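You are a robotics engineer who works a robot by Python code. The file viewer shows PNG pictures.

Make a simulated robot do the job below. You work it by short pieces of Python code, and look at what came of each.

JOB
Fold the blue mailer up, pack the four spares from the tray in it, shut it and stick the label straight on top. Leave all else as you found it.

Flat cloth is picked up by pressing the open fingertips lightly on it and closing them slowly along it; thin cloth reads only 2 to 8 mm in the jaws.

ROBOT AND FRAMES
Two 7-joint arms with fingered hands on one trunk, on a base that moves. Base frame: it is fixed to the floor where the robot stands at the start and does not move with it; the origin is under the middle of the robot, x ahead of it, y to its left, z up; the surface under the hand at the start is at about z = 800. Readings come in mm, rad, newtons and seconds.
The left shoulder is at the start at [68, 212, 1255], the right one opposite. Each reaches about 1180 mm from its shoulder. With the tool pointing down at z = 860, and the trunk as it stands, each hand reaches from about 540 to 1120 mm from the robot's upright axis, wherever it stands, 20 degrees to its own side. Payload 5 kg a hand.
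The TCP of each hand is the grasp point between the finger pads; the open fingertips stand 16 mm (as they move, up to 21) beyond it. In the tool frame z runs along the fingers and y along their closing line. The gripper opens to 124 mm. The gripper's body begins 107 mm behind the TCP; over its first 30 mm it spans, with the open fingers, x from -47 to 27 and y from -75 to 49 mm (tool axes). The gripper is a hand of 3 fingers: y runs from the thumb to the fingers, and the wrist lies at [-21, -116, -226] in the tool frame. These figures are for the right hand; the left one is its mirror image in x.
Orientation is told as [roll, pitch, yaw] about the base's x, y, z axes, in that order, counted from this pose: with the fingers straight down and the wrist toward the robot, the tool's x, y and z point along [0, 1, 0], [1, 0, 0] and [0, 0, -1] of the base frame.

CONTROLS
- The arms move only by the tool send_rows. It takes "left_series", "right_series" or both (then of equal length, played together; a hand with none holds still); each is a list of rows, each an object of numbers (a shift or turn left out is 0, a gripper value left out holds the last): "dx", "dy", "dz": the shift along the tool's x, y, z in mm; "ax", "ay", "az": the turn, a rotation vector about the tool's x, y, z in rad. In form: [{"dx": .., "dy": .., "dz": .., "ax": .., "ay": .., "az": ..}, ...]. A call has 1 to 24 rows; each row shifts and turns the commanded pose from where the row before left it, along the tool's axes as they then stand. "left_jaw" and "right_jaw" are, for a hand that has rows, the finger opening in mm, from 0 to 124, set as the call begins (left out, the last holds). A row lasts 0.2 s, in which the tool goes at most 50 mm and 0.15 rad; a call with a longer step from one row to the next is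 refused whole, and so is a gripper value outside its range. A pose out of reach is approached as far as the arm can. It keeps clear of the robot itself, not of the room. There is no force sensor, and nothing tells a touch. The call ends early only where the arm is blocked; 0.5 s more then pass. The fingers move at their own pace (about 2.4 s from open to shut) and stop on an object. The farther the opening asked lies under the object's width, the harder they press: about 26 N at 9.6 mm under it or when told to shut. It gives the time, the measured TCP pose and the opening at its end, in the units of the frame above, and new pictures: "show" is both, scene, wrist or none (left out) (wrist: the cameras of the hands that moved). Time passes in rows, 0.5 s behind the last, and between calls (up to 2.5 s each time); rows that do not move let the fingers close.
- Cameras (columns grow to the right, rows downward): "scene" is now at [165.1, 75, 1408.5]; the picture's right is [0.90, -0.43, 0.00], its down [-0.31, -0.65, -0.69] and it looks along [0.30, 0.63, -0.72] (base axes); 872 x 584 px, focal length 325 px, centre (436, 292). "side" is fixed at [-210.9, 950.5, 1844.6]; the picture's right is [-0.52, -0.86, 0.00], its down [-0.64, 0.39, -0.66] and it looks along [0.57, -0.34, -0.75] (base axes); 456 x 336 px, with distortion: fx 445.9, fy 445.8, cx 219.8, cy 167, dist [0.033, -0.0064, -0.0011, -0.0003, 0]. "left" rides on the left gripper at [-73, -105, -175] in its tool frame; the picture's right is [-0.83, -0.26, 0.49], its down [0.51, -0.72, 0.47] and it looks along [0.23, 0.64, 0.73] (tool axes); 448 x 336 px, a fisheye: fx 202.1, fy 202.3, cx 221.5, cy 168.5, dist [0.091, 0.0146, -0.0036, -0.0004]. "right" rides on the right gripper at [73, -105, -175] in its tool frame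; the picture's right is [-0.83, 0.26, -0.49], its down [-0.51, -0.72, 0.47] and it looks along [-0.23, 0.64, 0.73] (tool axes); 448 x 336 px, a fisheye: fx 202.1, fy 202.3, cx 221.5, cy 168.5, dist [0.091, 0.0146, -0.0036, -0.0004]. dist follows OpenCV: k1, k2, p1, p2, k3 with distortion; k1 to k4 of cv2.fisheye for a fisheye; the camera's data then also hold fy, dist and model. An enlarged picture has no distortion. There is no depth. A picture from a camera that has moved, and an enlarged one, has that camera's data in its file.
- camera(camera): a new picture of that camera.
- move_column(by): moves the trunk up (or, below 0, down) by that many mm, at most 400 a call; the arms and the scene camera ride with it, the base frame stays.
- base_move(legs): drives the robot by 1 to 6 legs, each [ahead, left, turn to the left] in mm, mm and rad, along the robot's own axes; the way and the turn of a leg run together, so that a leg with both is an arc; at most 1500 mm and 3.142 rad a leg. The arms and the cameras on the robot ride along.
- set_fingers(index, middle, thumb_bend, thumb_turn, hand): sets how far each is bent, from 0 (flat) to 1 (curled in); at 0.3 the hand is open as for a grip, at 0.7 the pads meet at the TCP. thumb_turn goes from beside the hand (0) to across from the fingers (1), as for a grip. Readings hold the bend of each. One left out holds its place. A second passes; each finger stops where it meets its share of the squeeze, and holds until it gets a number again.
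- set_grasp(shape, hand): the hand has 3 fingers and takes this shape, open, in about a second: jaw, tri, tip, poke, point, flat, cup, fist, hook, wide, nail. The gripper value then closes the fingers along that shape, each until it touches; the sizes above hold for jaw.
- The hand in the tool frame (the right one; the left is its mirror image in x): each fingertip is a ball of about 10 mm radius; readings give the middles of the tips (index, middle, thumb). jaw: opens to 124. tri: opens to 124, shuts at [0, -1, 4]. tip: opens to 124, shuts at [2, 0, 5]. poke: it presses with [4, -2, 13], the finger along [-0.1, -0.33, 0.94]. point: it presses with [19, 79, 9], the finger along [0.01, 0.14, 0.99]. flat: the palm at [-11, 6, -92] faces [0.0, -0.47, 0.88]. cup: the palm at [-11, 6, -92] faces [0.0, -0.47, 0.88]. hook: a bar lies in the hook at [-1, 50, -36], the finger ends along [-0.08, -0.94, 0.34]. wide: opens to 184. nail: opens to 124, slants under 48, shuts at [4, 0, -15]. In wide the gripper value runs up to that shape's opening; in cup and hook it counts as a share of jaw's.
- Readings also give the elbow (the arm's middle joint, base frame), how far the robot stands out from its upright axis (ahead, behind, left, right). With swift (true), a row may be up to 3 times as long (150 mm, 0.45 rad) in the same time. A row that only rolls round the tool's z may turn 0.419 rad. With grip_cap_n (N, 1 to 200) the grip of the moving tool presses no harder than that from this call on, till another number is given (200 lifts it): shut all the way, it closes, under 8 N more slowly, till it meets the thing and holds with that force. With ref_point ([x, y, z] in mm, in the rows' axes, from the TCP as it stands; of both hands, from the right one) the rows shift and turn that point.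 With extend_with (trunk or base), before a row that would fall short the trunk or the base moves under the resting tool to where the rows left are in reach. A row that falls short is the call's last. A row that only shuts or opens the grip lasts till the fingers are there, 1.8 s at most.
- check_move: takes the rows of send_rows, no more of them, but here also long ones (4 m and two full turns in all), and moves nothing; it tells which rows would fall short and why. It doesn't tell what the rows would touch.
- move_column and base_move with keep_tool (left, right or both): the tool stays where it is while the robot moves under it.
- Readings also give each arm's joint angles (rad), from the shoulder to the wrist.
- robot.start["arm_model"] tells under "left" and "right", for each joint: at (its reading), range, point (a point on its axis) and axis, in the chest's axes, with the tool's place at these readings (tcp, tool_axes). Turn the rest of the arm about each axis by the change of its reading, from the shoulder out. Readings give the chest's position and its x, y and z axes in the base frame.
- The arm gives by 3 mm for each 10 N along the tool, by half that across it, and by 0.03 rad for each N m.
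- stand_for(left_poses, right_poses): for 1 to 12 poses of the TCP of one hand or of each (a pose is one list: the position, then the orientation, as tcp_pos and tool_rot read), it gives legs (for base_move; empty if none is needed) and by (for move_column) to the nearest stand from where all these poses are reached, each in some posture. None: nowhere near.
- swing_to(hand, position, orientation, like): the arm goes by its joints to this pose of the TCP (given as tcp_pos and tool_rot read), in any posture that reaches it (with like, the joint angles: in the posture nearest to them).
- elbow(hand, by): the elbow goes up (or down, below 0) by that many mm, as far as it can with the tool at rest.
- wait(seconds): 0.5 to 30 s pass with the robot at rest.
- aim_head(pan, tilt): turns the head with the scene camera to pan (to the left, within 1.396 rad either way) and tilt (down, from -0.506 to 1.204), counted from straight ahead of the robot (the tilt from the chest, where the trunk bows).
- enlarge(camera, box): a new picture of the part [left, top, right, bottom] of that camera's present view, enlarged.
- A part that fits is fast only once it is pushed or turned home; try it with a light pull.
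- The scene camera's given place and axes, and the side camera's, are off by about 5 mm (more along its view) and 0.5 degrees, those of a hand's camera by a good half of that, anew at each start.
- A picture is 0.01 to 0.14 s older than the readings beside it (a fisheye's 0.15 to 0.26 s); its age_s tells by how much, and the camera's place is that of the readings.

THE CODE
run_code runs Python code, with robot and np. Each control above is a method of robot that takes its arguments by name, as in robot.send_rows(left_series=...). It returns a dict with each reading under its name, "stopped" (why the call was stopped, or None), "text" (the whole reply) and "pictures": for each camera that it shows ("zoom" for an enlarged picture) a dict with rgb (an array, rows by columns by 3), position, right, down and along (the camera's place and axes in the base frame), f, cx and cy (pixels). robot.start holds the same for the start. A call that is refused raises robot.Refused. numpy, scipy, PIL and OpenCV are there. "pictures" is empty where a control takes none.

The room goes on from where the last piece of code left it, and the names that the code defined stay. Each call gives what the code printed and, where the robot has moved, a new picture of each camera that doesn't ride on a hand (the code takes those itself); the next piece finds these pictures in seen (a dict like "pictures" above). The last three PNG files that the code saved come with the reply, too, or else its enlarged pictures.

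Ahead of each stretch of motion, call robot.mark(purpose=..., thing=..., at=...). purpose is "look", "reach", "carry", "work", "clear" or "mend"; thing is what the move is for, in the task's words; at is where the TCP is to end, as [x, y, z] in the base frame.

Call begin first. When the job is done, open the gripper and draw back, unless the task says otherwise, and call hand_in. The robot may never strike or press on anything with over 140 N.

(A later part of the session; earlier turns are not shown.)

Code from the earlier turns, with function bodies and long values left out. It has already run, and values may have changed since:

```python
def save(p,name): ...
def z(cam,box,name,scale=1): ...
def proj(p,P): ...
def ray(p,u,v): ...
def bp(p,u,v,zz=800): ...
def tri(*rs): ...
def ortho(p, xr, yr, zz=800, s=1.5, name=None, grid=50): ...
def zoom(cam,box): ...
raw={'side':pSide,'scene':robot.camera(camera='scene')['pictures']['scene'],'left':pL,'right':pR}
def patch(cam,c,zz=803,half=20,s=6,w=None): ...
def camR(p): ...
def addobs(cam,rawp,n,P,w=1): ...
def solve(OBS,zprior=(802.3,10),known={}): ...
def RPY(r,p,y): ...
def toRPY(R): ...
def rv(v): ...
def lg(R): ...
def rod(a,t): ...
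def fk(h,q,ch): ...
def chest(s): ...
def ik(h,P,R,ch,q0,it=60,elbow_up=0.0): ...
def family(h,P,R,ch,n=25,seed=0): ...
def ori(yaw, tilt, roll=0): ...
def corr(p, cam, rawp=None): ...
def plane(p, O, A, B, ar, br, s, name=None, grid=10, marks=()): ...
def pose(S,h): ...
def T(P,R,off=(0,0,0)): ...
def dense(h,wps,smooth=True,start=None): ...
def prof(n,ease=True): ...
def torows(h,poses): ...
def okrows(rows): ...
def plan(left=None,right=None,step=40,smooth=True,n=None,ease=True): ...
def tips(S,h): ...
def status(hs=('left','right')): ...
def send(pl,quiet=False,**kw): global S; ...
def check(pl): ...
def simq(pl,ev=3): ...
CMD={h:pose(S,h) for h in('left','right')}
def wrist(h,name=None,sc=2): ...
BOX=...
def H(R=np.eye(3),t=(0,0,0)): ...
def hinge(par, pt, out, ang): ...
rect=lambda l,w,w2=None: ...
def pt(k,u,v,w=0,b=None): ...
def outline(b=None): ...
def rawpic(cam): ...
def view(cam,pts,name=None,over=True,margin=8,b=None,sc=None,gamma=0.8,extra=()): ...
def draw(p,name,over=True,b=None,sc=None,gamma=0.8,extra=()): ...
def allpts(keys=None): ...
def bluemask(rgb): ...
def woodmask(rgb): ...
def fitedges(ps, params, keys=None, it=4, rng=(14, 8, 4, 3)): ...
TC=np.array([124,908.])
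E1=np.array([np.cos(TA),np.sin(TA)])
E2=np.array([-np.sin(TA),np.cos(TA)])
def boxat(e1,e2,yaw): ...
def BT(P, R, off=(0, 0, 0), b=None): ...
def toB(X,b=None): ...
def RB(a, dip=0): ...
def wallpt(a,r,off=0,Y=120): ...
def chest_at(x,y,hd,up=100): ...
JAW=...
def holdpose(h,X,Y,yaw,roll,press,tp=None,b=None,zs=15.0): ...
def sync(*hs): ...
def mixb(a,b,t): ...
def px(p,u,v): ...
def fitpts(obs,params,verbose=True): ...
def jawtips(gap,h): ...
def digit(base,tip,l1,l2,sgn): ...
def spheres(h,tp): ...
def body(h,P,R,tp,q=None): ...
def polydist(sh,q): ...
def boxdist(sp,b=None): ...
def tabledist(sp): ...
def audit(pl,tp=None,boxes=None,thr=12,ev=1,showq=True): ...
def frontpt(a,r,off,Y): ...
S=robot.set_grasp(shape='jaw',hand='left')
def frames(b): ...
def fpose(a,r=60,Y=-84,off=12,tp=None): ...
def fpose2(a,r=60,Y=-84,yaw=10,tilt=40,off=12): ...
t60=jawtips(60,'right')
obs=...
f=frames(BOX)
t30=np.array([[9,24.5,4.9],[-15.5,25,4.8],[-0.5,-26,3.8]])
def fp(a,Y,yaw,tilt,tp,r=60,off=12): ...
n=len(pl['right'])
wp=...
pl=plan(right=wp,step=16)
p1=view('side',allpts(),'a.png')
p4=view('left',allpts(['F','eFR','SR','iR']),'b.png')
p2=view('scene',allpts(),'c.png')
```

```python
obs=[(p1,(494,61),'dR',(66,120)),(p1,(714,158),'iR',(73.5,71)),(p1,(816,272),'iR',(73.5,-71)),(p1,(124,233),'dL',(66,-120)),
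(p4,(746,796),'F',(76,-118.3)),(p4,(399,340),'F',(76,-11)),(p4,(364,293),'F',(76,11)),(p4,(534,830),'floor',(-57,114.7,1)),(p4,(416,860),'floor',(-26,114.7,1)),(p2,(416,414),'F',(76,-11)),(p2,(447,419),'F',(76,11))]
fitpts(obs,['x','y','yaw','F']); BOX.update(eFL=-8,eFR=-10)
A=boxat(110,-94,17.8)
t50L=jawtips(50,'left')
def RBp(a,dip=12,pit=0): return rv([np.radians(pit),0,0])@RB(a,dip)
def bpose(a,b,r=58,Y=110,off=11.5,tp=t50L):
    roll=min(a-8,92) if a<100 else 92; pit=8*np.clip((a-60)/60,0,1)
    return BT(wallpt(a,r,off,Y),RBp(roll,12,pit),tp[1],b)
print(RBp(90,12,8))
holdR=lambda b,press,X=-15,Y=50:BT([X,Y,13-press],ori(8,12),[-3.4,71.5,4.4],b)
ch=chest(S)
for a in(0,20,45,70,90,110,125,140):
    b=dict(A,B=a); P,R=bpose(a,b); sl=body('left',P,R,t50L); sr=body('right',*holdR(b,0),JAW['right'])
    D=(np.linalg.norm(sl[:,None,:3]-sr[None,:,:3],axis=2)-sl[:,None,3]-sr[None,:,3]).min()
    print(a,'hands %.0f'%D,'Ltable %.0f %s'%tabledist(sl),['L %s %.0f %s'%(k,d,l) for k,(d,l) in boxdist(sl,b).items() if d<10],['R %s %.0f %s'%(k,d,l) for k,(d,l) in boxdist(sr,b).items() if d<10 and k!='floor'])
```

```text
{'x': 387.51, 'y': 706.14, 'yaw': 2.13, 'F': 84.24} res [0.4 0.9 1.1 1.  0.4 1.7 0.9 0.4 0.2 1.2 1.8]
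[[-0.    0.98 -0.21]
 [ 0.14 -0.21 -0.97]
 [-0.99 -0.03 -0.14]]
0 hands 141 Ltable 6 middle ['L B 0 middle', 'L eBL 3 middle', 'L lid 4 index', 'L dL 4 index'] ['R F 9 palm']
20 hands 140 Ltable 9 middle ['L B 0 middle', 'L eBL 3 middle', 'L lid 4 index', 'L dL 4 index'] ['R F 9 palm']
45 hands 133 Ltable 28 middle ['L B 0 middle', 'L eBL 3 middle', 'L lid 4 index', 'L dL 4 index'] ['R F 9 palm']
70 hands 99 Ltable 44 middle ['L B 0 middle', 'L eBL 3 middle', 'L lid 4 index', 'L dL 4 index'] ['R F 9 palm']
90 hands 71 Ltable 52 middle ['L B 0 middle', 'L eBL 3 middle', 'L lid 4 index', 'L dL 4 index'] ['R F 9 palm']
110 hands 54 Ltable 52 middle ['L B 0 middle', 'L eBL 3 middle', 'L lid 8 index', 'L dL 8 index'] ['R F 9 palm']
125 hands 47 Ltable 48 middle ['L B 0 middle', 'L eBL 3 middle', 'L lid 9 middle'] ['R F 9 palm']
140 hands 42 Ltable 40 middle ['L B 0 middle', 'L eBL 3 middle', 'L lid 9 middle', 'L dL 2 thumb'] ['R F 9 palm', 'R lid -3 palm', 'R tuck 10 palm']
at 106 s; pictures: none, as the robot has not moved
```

```python
def pinchF(b,Y=-68,r=48): return BT(frontpt(b['F'],r,0,Y),ori(0,90-b['F']),[0,-0.5,4],b)
Pl,Rl=CMD['left']
lw=[(Pl+[0,3,45],Rl),BT([20,70,135],ori(-75,8))]
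pl=plan(left=lw,right=[pinchF(BOX)],n=7)
audit(pl,{'right':jawtips(30,'right')},thr=3,ev=2)
robot.mark(purpose='reach',thing='front wall of the mailer',at=pinchF(BOX)[0].round().tolist())
send(pl,right_jaw=26,left_jaw=50)
send({'right':[CMD['right']]*2},right_jaw=0,grip_cap_n=16)
draw(corr(rawpic('left'),'left'),'a.png'); draw(corr(rawpic('right'),'right'),'b.png')
```

```text
0 hands 35 index/index; r F -6 thumb
2 hands 34 index/index; r F 1 thumb
left q end [ 0.97  0.23 -0.65  1.29  1.24 -1.35 -0.92] min margin 0.49 j 2 elb [ -34. 1047. 1056.]
right q end [ 0.3   0.31 -0.33  2.01 -0.06 -1.38  0.58] min margin 0.46 j 4 elb [-162.  360.  914.]
left P [405.8 777.5 935.9] err [0.9 0.7 0.4] [ 0.  0. -0.] gap 49.1 bend [0.54, 0.54, 0.54, 1.0] elb [-34.0, 1050.4, 1055.9] 
   tips [[408.1, 741.9, 934.4], [431.1, 749.3, 935.2], [395.5, 811.0, 927.9]] tool [[-8.3, 34.2, 6.3], [15.9, 34.0, 5.5], [0.0, -35.8, 3.1]] 
   q [0.97, 0.23, -0.641, 1.295, 1.232, -1.354, -0.918]
right P [306.1 632.5 853.6] err [-2.3 -2.6 -0.2] [ 0.1 -0.4 -0.3] gap 25.7 bend [0.62, 0.62, 0.62, 1.0] elb [-164.9, 362.4, 912.6] 
   tips [[328.0, 642.3, 851.0], [330.1, 617.5, 851.3], [283.0, 631.9, 847.3]] tool [[9.1, 21.8, 5.0], [-15.8, 23.1, 4.8], [0.1, -23.6, 3.8]] 
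   q [0.29, 0.304, -0.321, 2.021, -0.07, -1.375, 0.579]
right P [306.1 632.6 853.4] err [-2.3 -2.5 -0.4] [-0.  -0.4 -0.3] gap 0.1 bend [0.71, 0.7, 0.7, 1.0] elb [-164.9, 362.4, 912.6] 
   tips [[314.4, 640.6, 850.5], [315.0, 617.9, 849.0], [296.4, 632.5, 848.8]] tool [[7.7, 8.2, 3.8], [-15.0, 7.9, 5.3], [0.2, -10.1, 3.5]] 
   q [0.29, 0.304, -0.321, 2.021, -0.07, -1.375, 0.579]
at 111 s; pictures: scene, side, a.png, b.png
```

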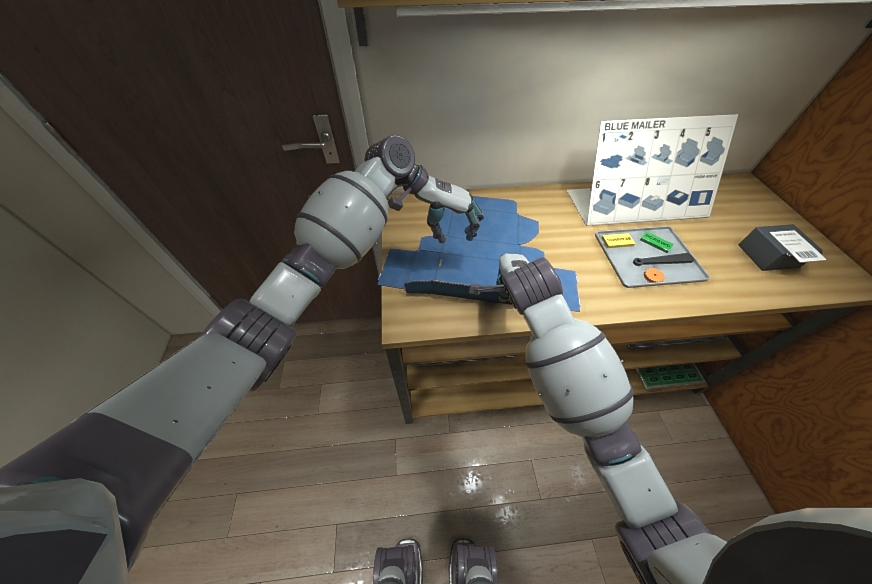

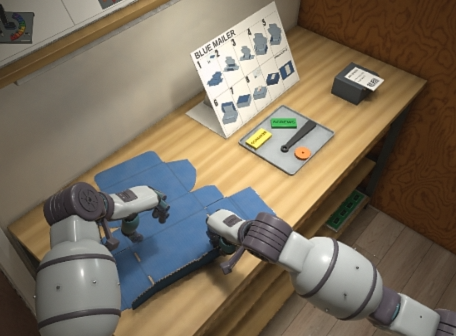

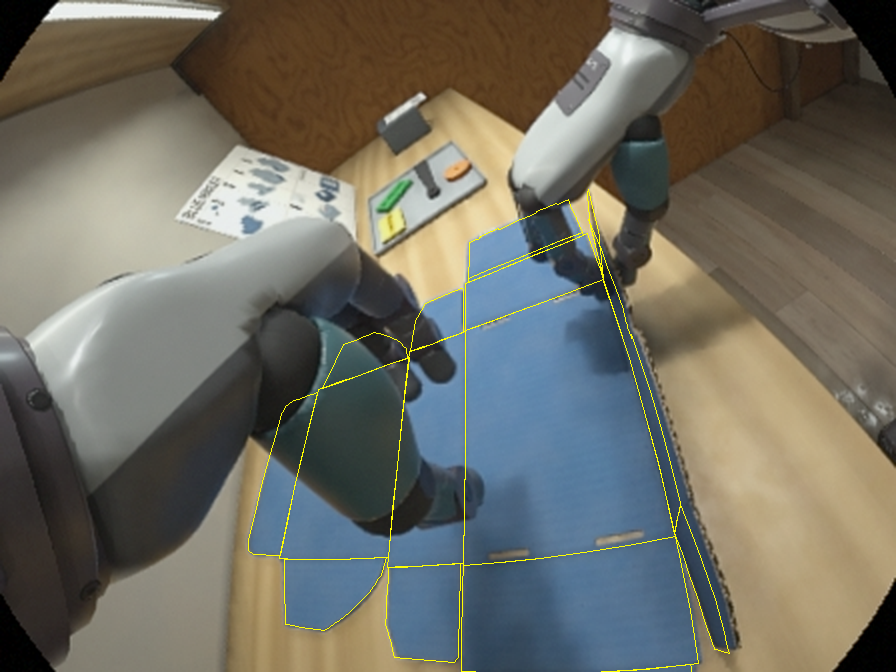

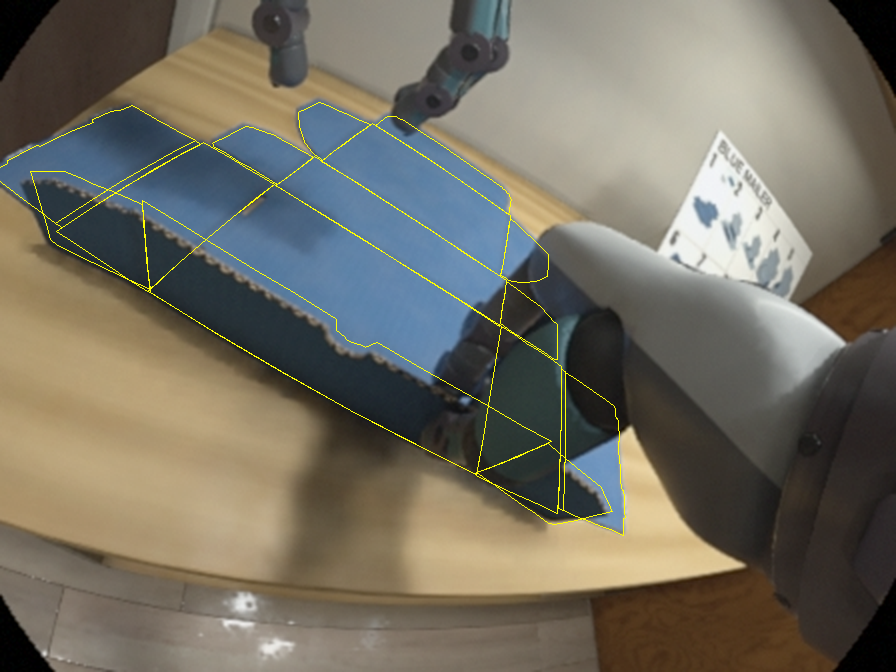

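```python
def carry(h,b0,b1):
    P,R=CMD[h]; Rz=rv([0,0,np.radians(b1['yaw']-b0['yaw'])]); return (Rz@(P-[b0['x'],b0['y'],0])+[b1['x'],b1['y'],0],Rz@R)
B0=dict(BOX); A=boxat(110,-94,17.8)
rw=[carry('right',B0,mixb(B0,A,t)) for t in(0.33,0.66,1)]
lw=[BT([135,120,130],RBp(100,5,45),t50L[1],A),BT([140,215,70],RBp(45,10,12),t50L[1],A),BT([137,235,5],RBp(5,12),t50L[1],A),BT([135,215,-17],RBp(-8,12),t50L[1],A)]
pl=plan(left=lw,right=rw,step=42); n=len(pl['left'])
check(pl); audit(pl,boxes=[mixb(B0,A,u) for u in prof(n)],thr=10,ev=4)
```

```text
27 rows: every row is in reach
left fingertips at the last pose, as now bent (base frame): [[342.0, 1106.0, 780.0], [319.0, 1099.0, 783.0], [338.0, 1123.0, 848.0]]
right fingertips at the last pose, as now bent (base frame): [[205.0, 772.0, 851.0], [212.0, 750.0, 850.0], [190.0, 759.0, 850.0]]
0 r F -3 middle
4 r F -3 middle
8 r F -3 middle
12 r F -3 middle
16 r F -3 middle
20 r F -3 middle
24 r F -3 middle
26 r F -3 middle
left q end [ 0.85  0.4  -0.08  0.57  1.46 -1.68  1.35] min margin 0.33 j 6 elb [-104. 1130. 1042.]
right q end [ 0.25  0.24 -0.54  2.12 -0.11 -1.39  0.5 ] min margin 0.39 j 4 elb [-196.  393.  899.]
at 111 s; pictures: scene, side
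```

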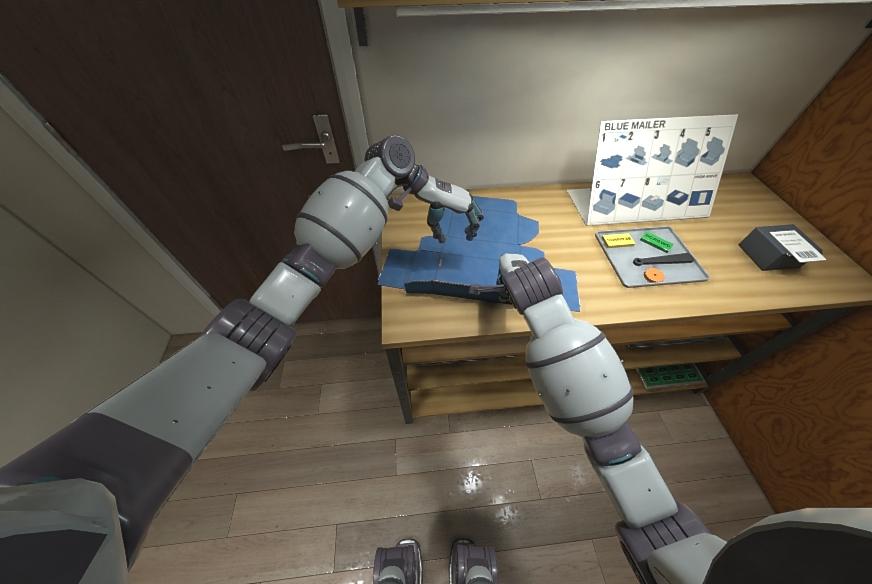

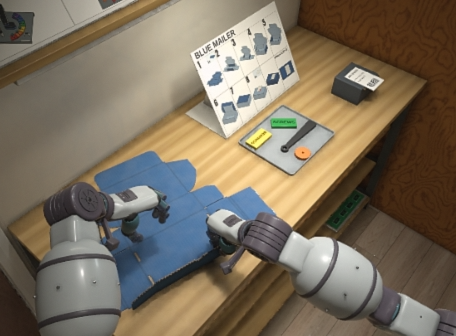

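```python
pl=plan(left=lw,n=22,ease=False); n=len(pl['left']); print(n)
m=min(n,17); pr=plan(right=rw,n=m)['right']; pl['right']=pr+[pr[-1]]*(n-m)
audit(pl,boxes=[mixb(B0,A,u) for u in list(prof(m))+[1]*(n-m)],thr=-4,ev=2,showq=False)
robot.mark(purpose='carry',thing='blue mailer, to the end of the table',at=rw[-1][0].round().tolist())
send(pl); BOX.update(x=A['x'],y=A['y'],yaw=A['yaw'])
p2=view('scene',allpts(),'a.png',margin=15); draw(corr(rawpic('left'),'left'),'b.png'); draw(corr(rawpic('right'),'right'),'c.png')
```

```text
25
left P [ 335.2 1116.   813. ] err [-0.8 -0.1 -1.1] [-0.   0.3 -0.2] gap 49.1 bend [0.54, 0.54, 0.54, 1.0] elb [-101.9, 1130.7, 1043.8] 
   tips [[342.6, 1104.5, 780.0], [319.5, 1098.0, 783.5], [338.8, 1121.7, 848.3]] tool [[-8.3, 34.2, 6.3], [15.9, 34.0, 5.5], [0.0, -35.8, 3.1]] 
   q [0.862, 0.4, -0.084, 0.553, 1.454, -1.684, 1.342]
right P [197.7 759.4 855. ] err [-2.7 -3.   1.2] [ 0.  -0.2 -0.6] gap 0.1 bend [0.7, 0.71, 0.7, 1.0] elb [-202.5, 394.1, 896.7] 
   tips [[205.1, 770.6, 851.2], [207.1, 746.7, 850.7], [187.4, 757.9, 851.2]] tool [[8.5, 9.9, 4.8], [-14.9, 4.7, 4.8], [1.6, -10.6, 2.7]] 
   q [0.237, 0.234, -0.536, 2.128, -0.124, -1.388, 0.506]
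at 118 s; pictures: scene, side, a.png, b.png, c.png
```

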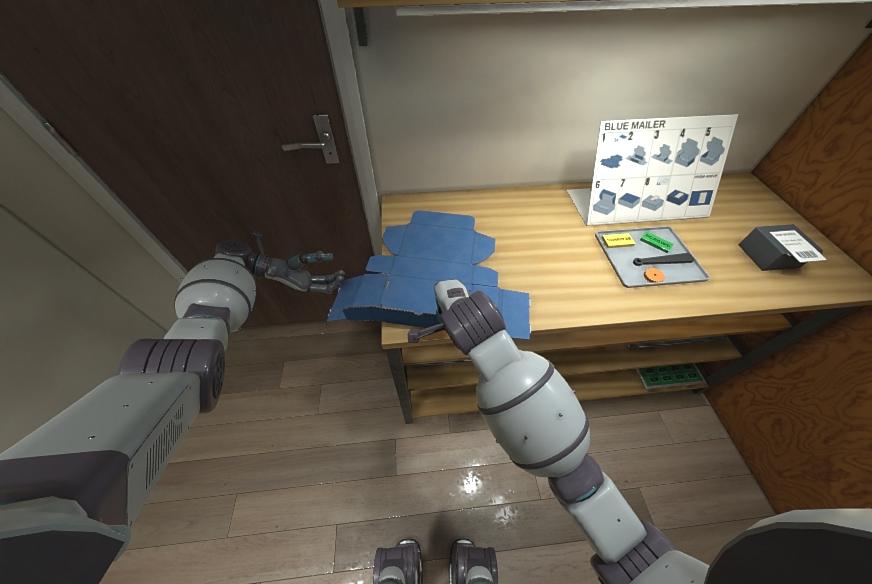

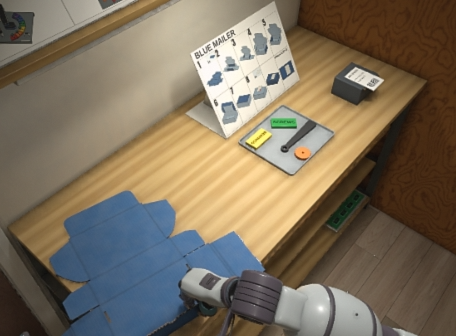

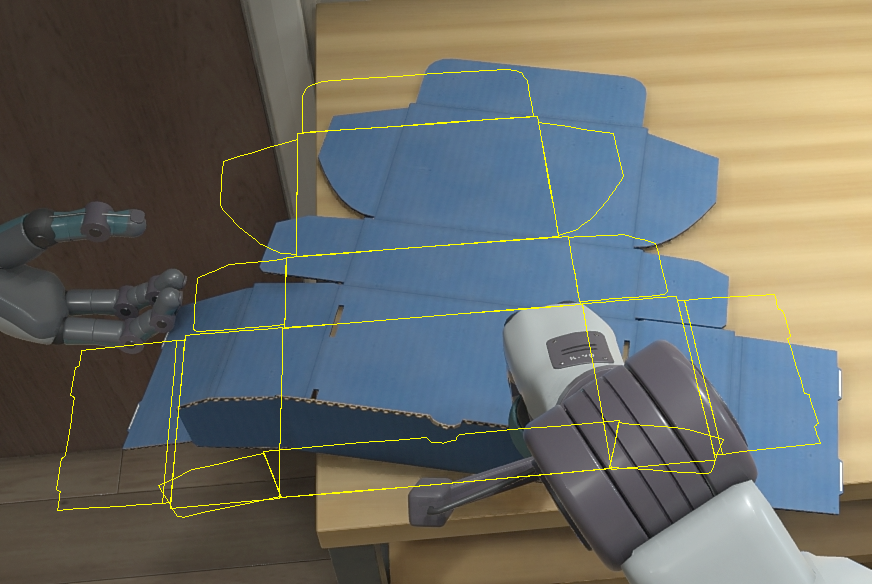

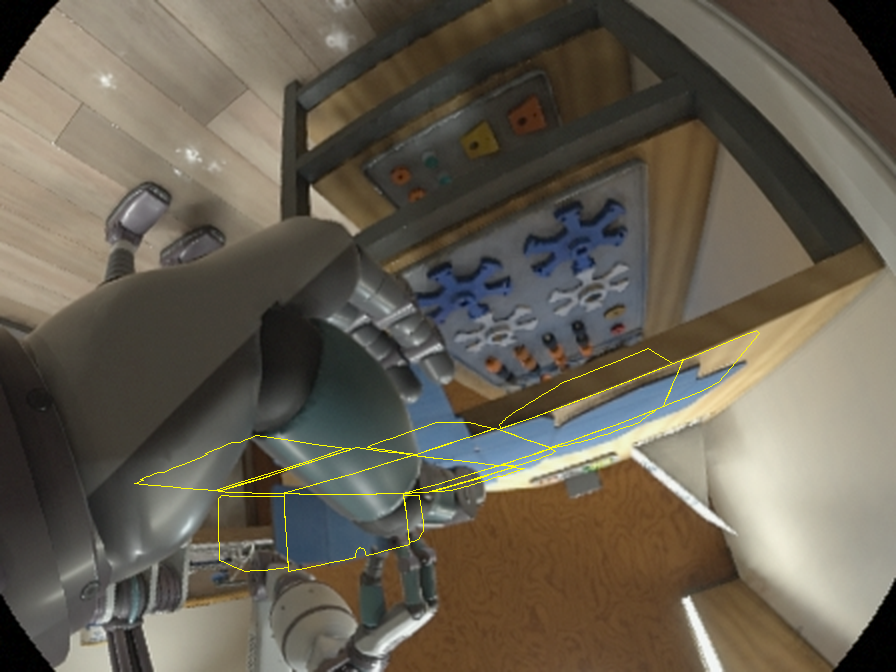

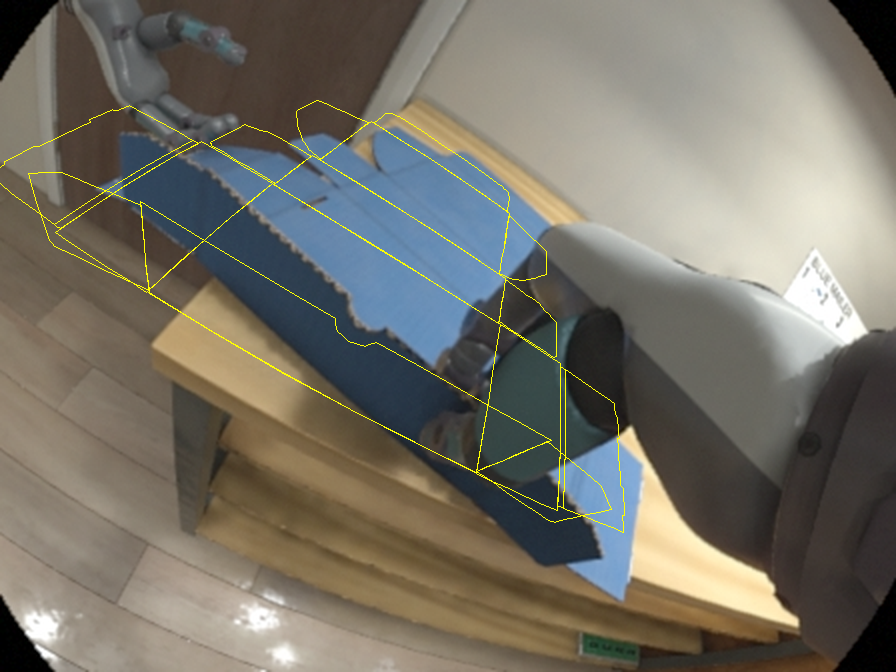

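```python
p1=view('side',[[250,900,800],[650,800,800],[300,550,800],[560,1000,800]],'a.png',over=False,margin=20)
obs=[(p2,(718,158),'dR',(66,120)),(p2,(837,351),'iR',(73.5,71)),(p2,(839,513),'iR',(73.5,-71)),(p2,(332,116),'dL',(66,-120)),(p2,(647,128),'lid',(150,-110)),(p2,(410,103),'lid',(150,110)),(p2,(429,417),'F',(76,-11)),(p2,(464,421),'F',(76,11)),(p2,(125,448),'iL',(73.5,71)),(p2,(255,284),'SL',(76.7,-77.5))]
fitpts(obs,['x','y','yaw','F','SL','tL'])
fitedges([p1,p2],['x','y','yaw'],keys=['lid','tuck','dL','dR','eBR','iR','SR'],rng=(5,4,3,3))
draw(p2,'b.png'); draw(corr(raw['right'],'right'),'c.png')
c=np.array([BOX['x'],BOX['y']])-TC; print(c@E1,c@E2); print(toB(tips(S,'right')))
```

```text
{'x': 275.94, 'y': 831.81, 'yaw': 3.25, 'F': 83.54, 'SL': -8.85, 'tL': -19.86} res [0.9 1.5 2.  2.4 0.6 0.8 1.  0.9 0.1 0.5]
n 238 rms 1.12 {'x': 274.24, 'y': 832.47, 'yaw': 3.12}
119.95875358171557 -117.84199565147071
[[-72.44 -58.03  50.75]
 [-71.75 -81.99  50.23]
 [-90.75 -69.75  50.71]]
at 118 s; pictures: a.png, b.png, c.png
```

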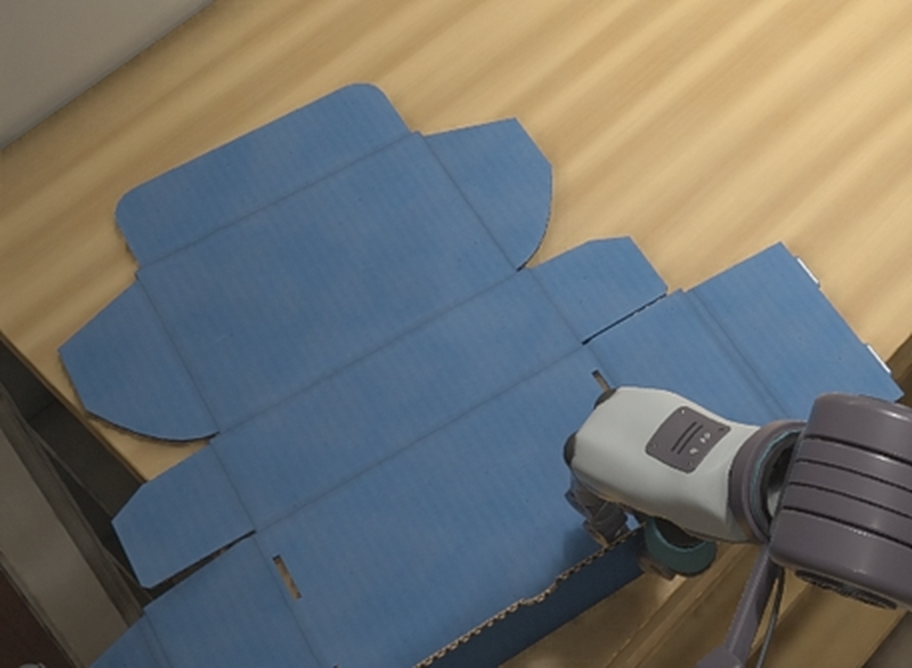

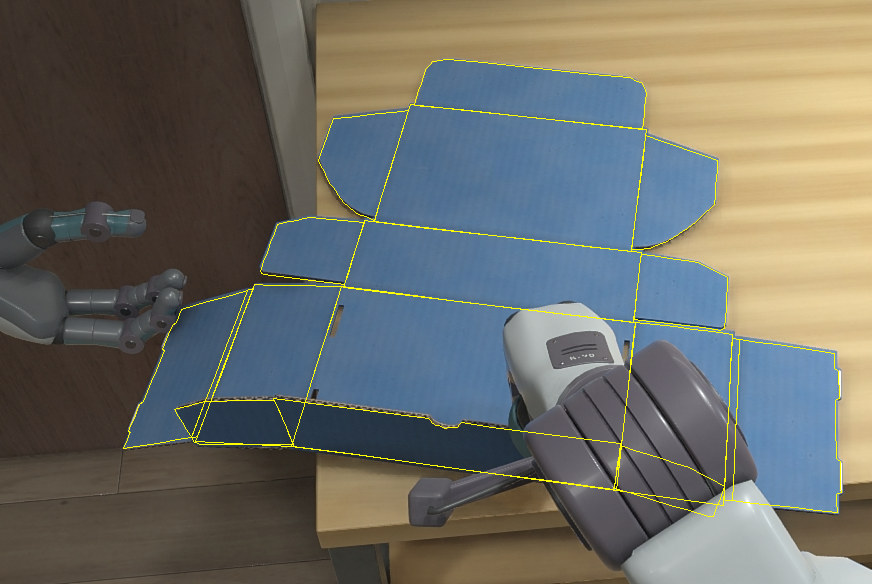

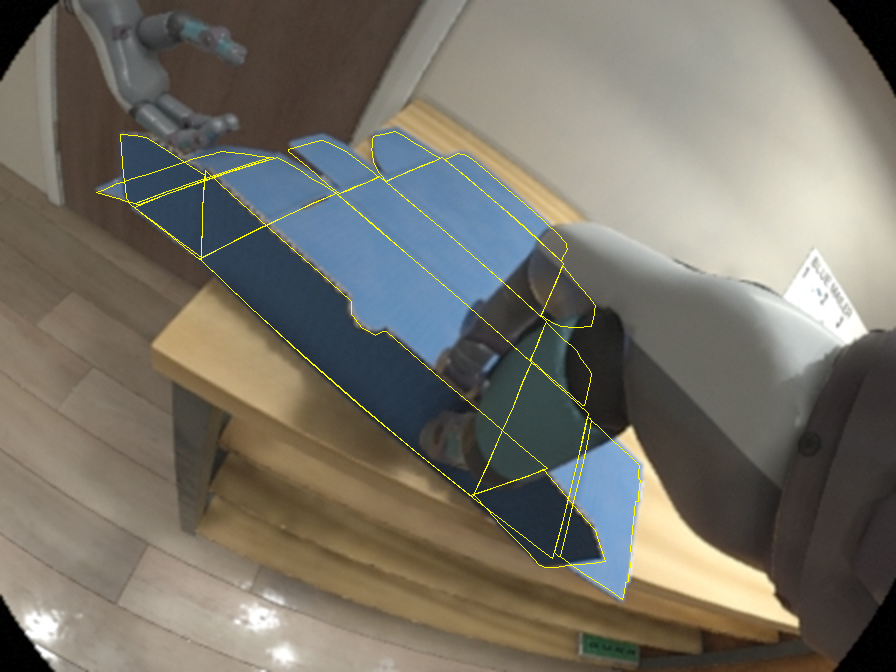

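```python
sl=body('left',*pose(S,'left'),S['left_fingertips']); print({k:(round(d,1),l) for k,(d,l) in boxdist(sl).items() if d<30})
B0=dict(BOX); A2=boxat(110,-94,17.8+1)
rw=[carry('right',B0,mixb(B0,A2,t)) for t in(0.5,1)]
robot.mark(purpose='carry',thing='blue mailer, to the end of the table',at=rw[-1][0].round().tolist())
pl=plan(right=rw,n=8)
send(pl,right_jaw=0,grip_cap_n=200); BOX.update(x=A['x'],y=A['y'],yaw=A['yaw'],SL=0,tL=0)
p2=view('scene',allpts(),'a.png',margin=15); draw(corr(rawpic('left'),'left'),'b.png'); draw(corr(rawpic('right'),'right'),'c.png')
```

```text
{'iL': (np.float64(12.2), 'middle')}
right P [203.6 764.9 853.5] err [-1.8  0.2 -0.3] [-0.3 -0.7 -0.7] gap 0.1 bend [0.7, 0.71, 0.71, 1.0] elb [-162.9, 350.7, 914.1] 
   tips [[205.5, 779.8, 850.8], [217.6, 754.6, 850.7], [194.1, 760.7, 849.7]] tool [[11.5, 9.3, 3.6], [-16.2, 5.8, 3.6], [1.6, -10.6, 2.7]] 
   q [0.297, 0.347, -0.553, 2.112, 0.134, -1.283, 0.33]
at 120 s; pictures: scene, side, a.png, b.png, c.png
```

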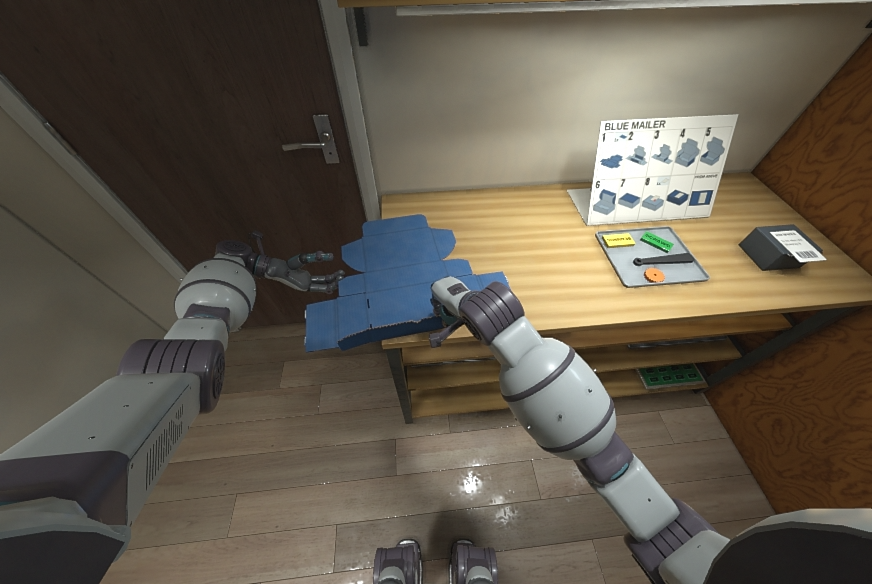

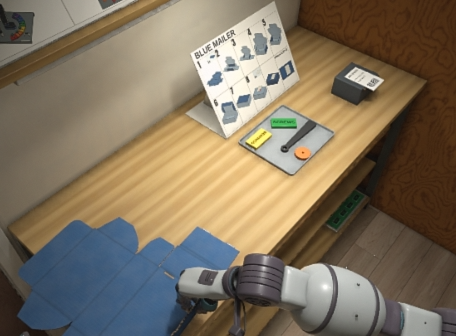

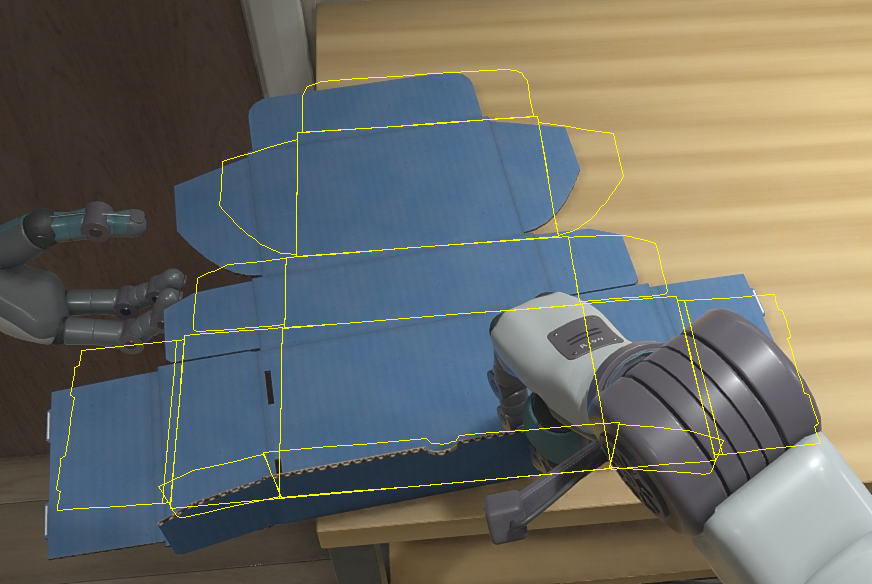

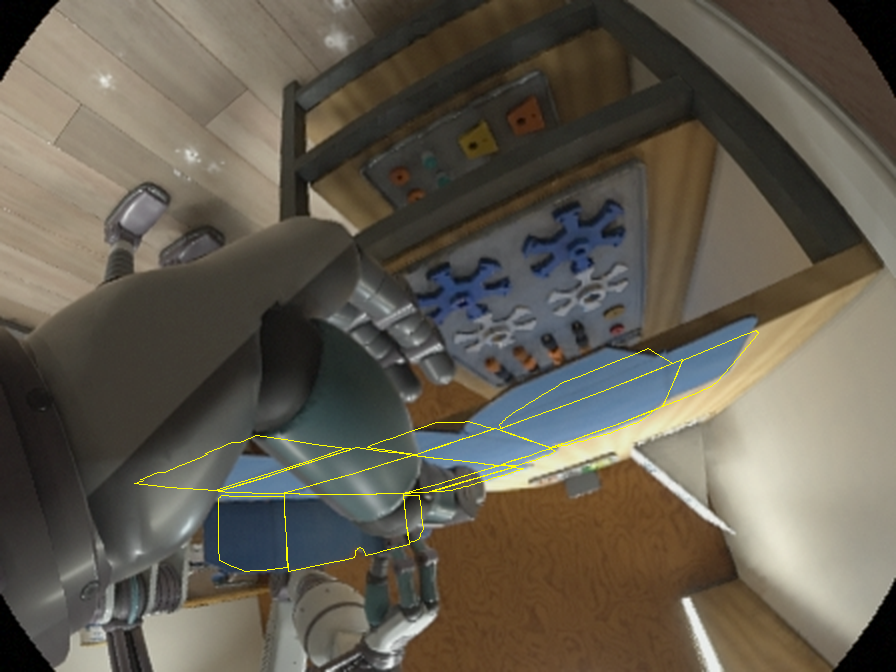

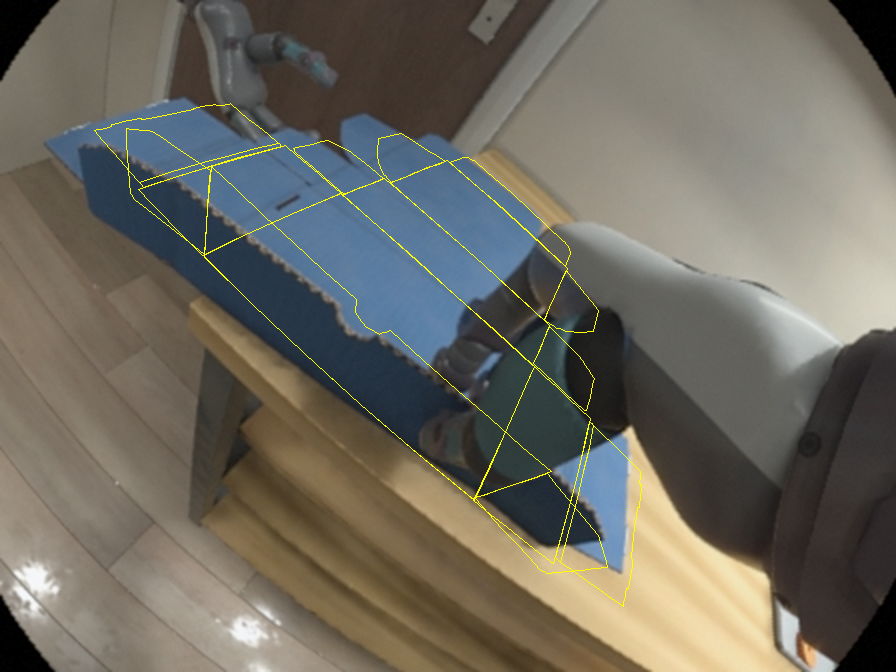

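```python
p1=view('side',[[250,900,800],[650,800,800],[300,550,800],[500,1100,800]],None,over=False,margin=20)
obs=[(p2,(566,127),'dR',(66,120)),(p2,(744,274),'iR',(73.5,71)),(p2,(175,185),'dL',(66,-120)),(p2,(488,116),'lid',(150,-110)),(p2,(419,441),'F',(76,-11)),(p2,(453,438),'F',(76,11)),(p2,(50,558),'iL',(73.5,71)),(p2,(52,392),'iL',(73.5,-71)),(p2,(159,366),'SL',(76.7,-77.5)),(p2,(271,404),'floor',(26,114.7)),(p2,(268,371),'floor',(57,114.7)),(p2,(159,521),'eFL',(72.3,59))]
fitpts(obs,['x','y','yaw','F','SL','tL','eFL'])
fitedges([p1,p2],['x','y','yaw'],keys=['lid','tuck','dL','dR','eBR','iR','SR'],rng=(5,4,3,3))
draw(p2,'a.png'); draw(corr(raw['right'],'right'),'b.png')
c=np.array([BOX['x'],BOX['y']])-TC; print(c@E1,c@E2); print(toB(tips(S,'right'))); print(toB(tips(S,'left')))
print('corner in box frame',toB([*TC,800.5]),toB([*(TC+300*E1),800.5]),toB([*(TC-300*E2),800.5]))
```

```text
{'x': 248.28, 'y': 861.24, 'yaw': 24.13, 'F': 86.98, 'SL': -0.04, 'tL': -1.23, 'eFL': -11.04} res [1.3 1.4 1.3 0.9 2.6 2.4 0.9 0.9 0.7 1.7 1.6 1.9]
n 172 rms 1.04 {'x': 246.2, 'y': 861.21, 'yaw': 24.37}
102.04672847386564 -81.90610055289615
[[-70.7  -57.39  50.3 ]
 [-70.07 -85.3   50.22]
 [-88.91 -70.12  49.16]]
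[[188.34 181.94 -20.43]
 [164.31 186.46 -17.91]
 [191.79 199.16  47.91]]
corner in box frame [-92.01  93.04   0.  ] [206.02  58.72   0.  ] [-126.33 -204.99    0.  ]
at 120 s; pictures: a.png, b.png
```

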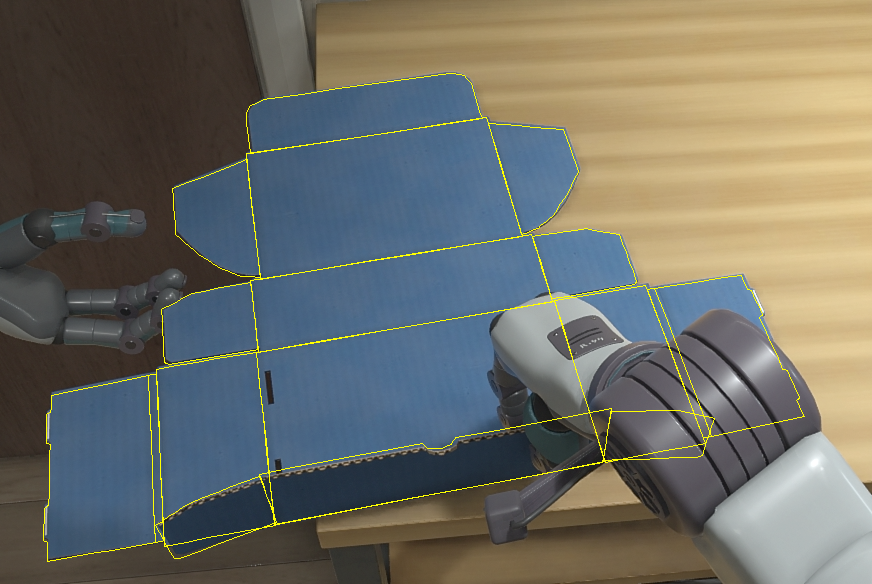

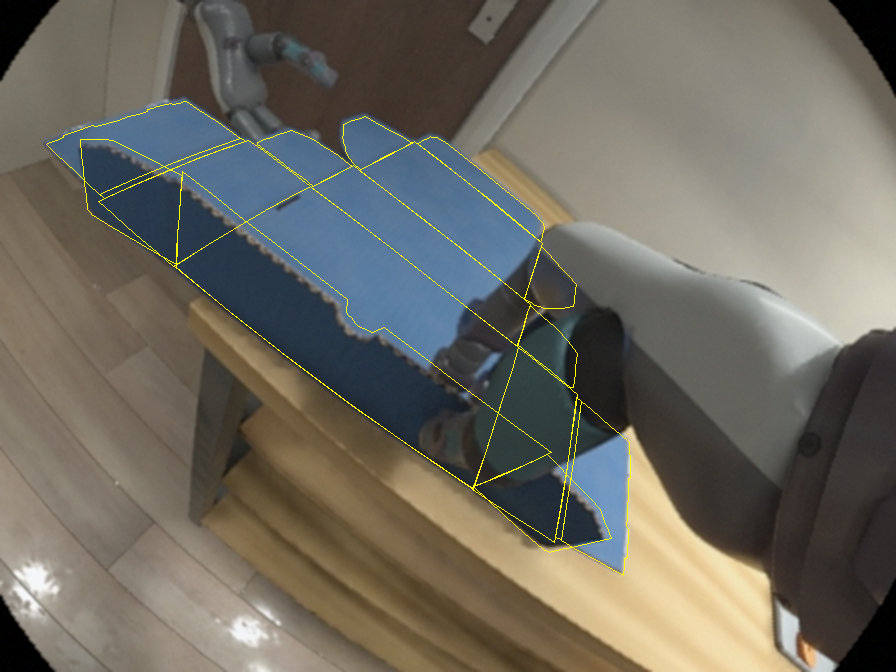

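```python
BOX.update(SL=0,tL=0)
holdR=lambda b,press,X=-15,Y=38:BT([X,Y,13-press],ori(5,12),[-3.4,71.5,4.4],b)
Pr,Rr=CMD['right']; t50L=np.array(S['left_fingertips'])
rw=[BT([-82,-55,52],ori(0,6),[0,0,4]),holdR(BOX,-35,-18,5),holdR(BOX,-8)]
pr=[(Pr,Rr)]*3+plan(right=rw,n=9)['right']
def bpose(a,b,r=58,Y=102,off=11.5,tp=t50L):
    roll=min(a-8,92) if a<100 else 92; pit=8*np.clip((a-60)/60,0,1)
    return BT(wallpt(a,r,off,Y),RBp(roll,12,pit),tp[1],b)
lw=[BT([138,150,-19],RBp(-8,12),t50L[1]),BT([135,102,-17],RBp(-8,12),t50L[1])]
pl={'right':pr,'left':plan(left=lw,n=12)['left']}
audit(pl,{'right':lambda i:jawtips(min(124,10.5*(i+1)),'right')},thr=6,ev=1)
```

```text
0 r F 0 thumb
1 r F 6 thumb
right q end [ 0.2   0.2  -0.69  2.03 -0.2  -1.14  0.47] min margin 0.38 j 4 elb [-223.  412.  891.]
left q end [ 0.62  0.33 -0.04  0.99  1.46 -1.52  1.62] min margin 0.33 j 6 elb [-174. 1084.  969.]
at 120 s; pictures: none, as the robot has not moved
```

```python
robot.mark(purpose='reach',thing='back wall of the mailer',at=lw[-1][0].round().tolist())
send(pl,right_jaw=124)
p2=view('scene',allpts(),'a.png',margin=15); draw(corr(rawpic('left'),'left'),'b.png'); draw(corr(rawpic('right'),'right'),'c.png')
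print(toB(tips(S,'right'))); print(toB(tips(S,'left')))
```

```text
right P [153.2 857.1 810.6] err [-0.2 -0.7 -0.3] [-0.  -0.3 -0.4] gap 115.4 bend [0.31, 0.3, 0.34, 0.98] elb [-216.6, 404.8, 894.4] 
   tips [[210.1, 899.3, 821.3], [222.4, 876.9, 820.7], [92.7, 823.3, 793.3]] tool [[9.3, 70.9, 4.4], [-16.3, 70.7, 5.0], [-0.2, -71.4, 2.3]] 
   q [0.218, 0.216, -0.717, 2.032, -0.211, -1.145, 0.511]
left P [ 339.6 1028.6  811.9] err [-1.5 -0.3 -2.1] [-0.2  0.3  0.3] gap 49.4 bend [0.54, 0.54, 0.54, 1.0] elb [-176.8, 1082.9, 969.5] 
   tips [[348.3, 1018.0, 778.9], [325.7, 1009.0, 782.4], [342.5, 1034.8, 847.2]] tool [[-8.3, 34.2, 6.3], [16.3, 34.0, 5.0], [0.0, -35.8, 3.1]] 
   q [0.618, 0.325, -0.028, 1.002, 1.45, -1.518, 1.625]
[[ -17.17   49.62   20.76]
 [ -15.16   24.09   20.21]
 [-155.46   28.77   -7.24]]
[[157.74 100.68 -21.61]
 [133.39 101.88 -18.1 ]
 [159.32 118.37  46.68]]
at 126 s; pictures: scene, side, a.png, b.png, c.png
```

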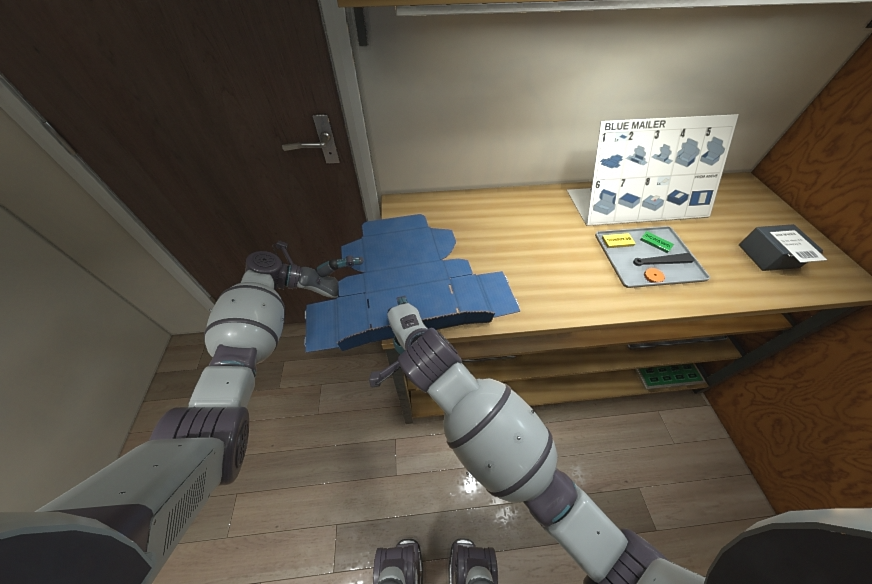

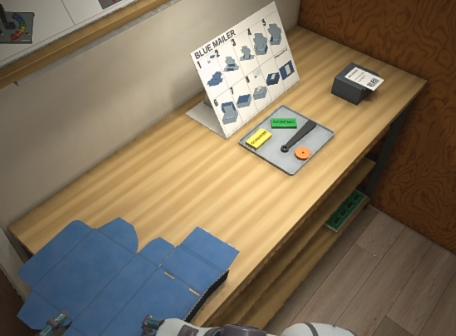

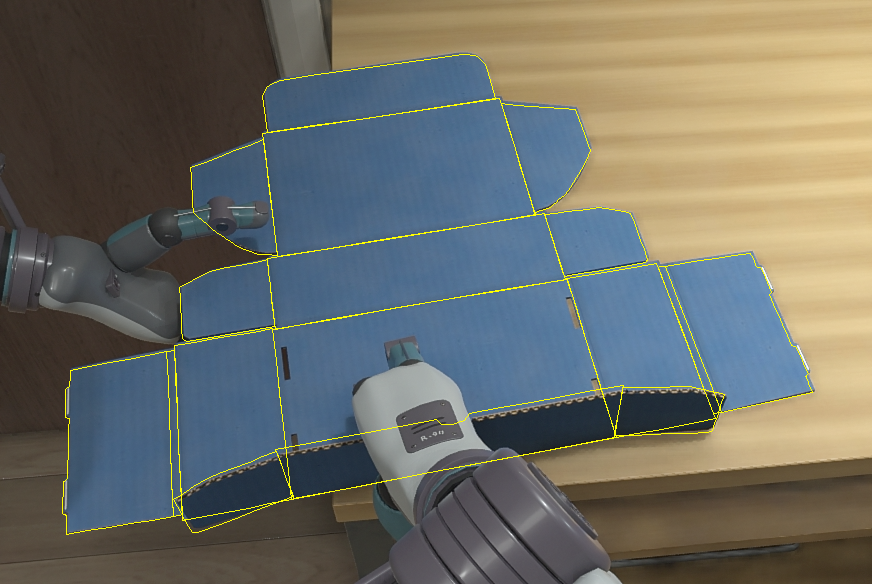

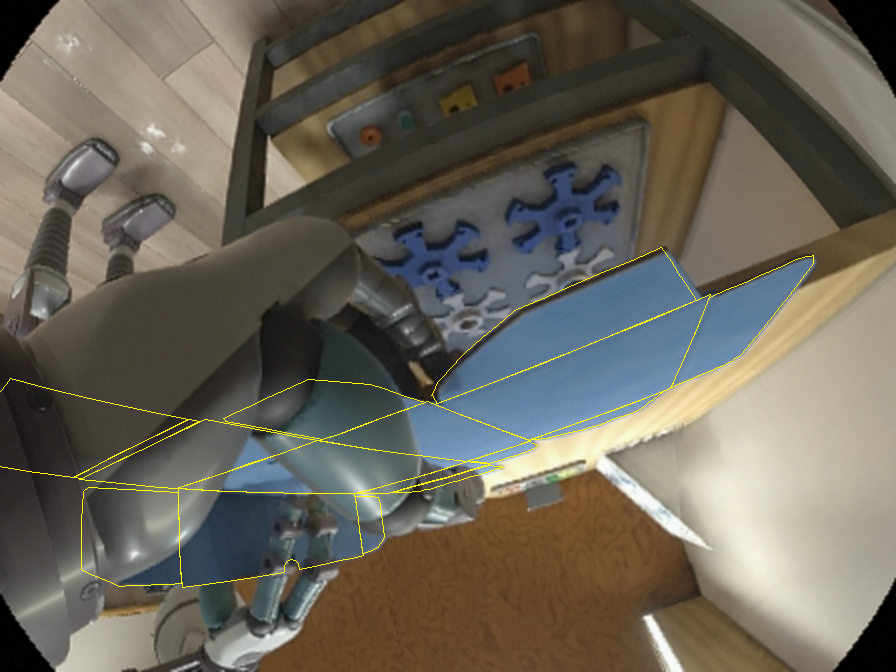

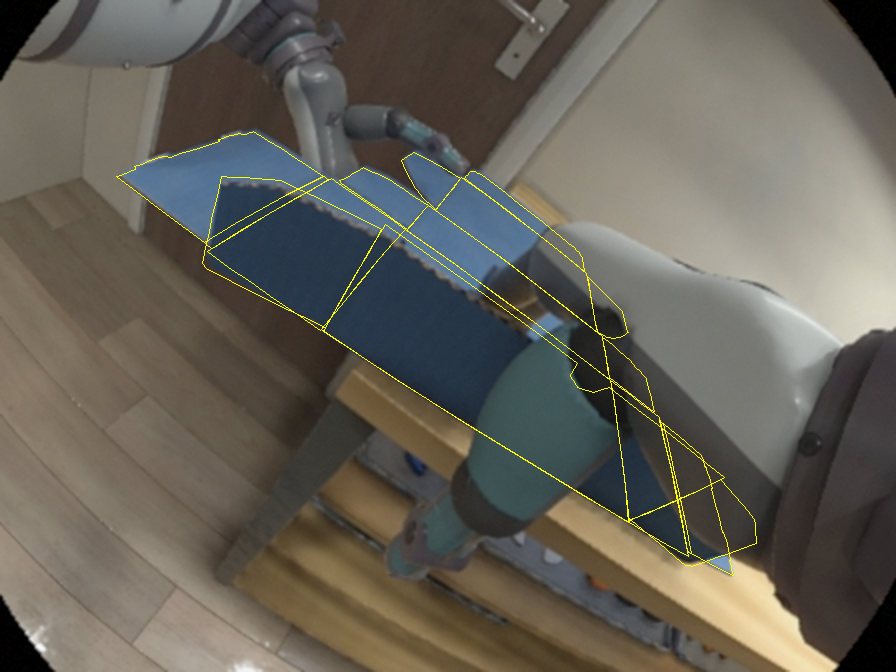

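```python
robot.mark(purpose='work',thing='back wall of the mailer',at=bpose(75,BOX)[0].round().tolist())
send(plan(right=[holdR(BOX,9)],n=3))
pl=plan(left=[bpose(a,BOX) for a in(0,15,30,45,60,78)],step=32); n=len(pl['left'])
send(pl); BOX['B']=75; status(('right',))
p2=view('scene',allpts(),'a.png',margin=15); draw(corr(rawpic('left'),'left'),'b.png'); draw(corr(rawpic('right'),'right'),'c.png')
print(toB(tips(S,'right'))); print(toB(tips(S,'left')))
```

```text
right P [152.3 856.8 800. ] err [-1.1 -1.   6.1] [ 0.5 -1.7 -0.4] gap 115.4 bend [0.31, 0.29, 0.34, 0.97] elb [-225.6, 402.6, 894.6] 
   tips [[208.9, 898.9, 812.5], [222.3, 877.8, 813.7], [92.3, 823.2, 780.8]] tool [[9.3, 70.9, 4.4], [-15.6, 72.6, 3.8], [-0.2, -71.4, 2.3]] 
   q [0.197, 0.22, -0.719, 2.011, -0.246, -1.087, 0.529]
left P [267.3 994.9 883.2] err [-0.6  0.5 -0.2] [-0.1 -0.1  0.5] gap 50.7 bend [0.54, 0.54, 0.53, 1.0] elb [-307.3, 1011.1, 904.3] 
   tips [[302.8, 996.9, 879.5], [295.4, 995.1, 857.3], [235.2, 984.4, 895.5]] tool [[-8.3, 34.2, 6.3], [15.2, 34.6, 5.6], [0.0, -35.8, 3.1]] 
   q [0.283, 0.218, 0.173, 1.492, 1.539, -1.136, 0.452]
right P [153.4 858.3 800.2] err [-0.   0.5  6.3] [ 0.6 -2.3 -0.3] gap 115.4 bend [0.31, 0.3, 0.34, 0.97] elb [-227.5, 401.6, 890.6] 
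   tips [[209.9, 900.4, 813.3], [221.2, 878.8, 814.0], [93.6, 824.7, 780.4]] tool [[9.3, 70.9, 4.4], [-15.1, 70.5, 3.8], [-0.2, -71.4, 2.3]] 
   q [0.197, 0.22, -0.721, 2.012, -0.25, -1.08, 0.529]
[[ -16.93   50.7    12.82]
 [ -15.48   26.34   13.54]
 [-154.11   29.68  -20.12]]
[[107.54 100.2   79.04]
 [100.03 101.62  56.8 ]
 [ 40.82 116.73  95.01]]
at 135 s; pictures: scene, side, a.png, b.png, c.png
```

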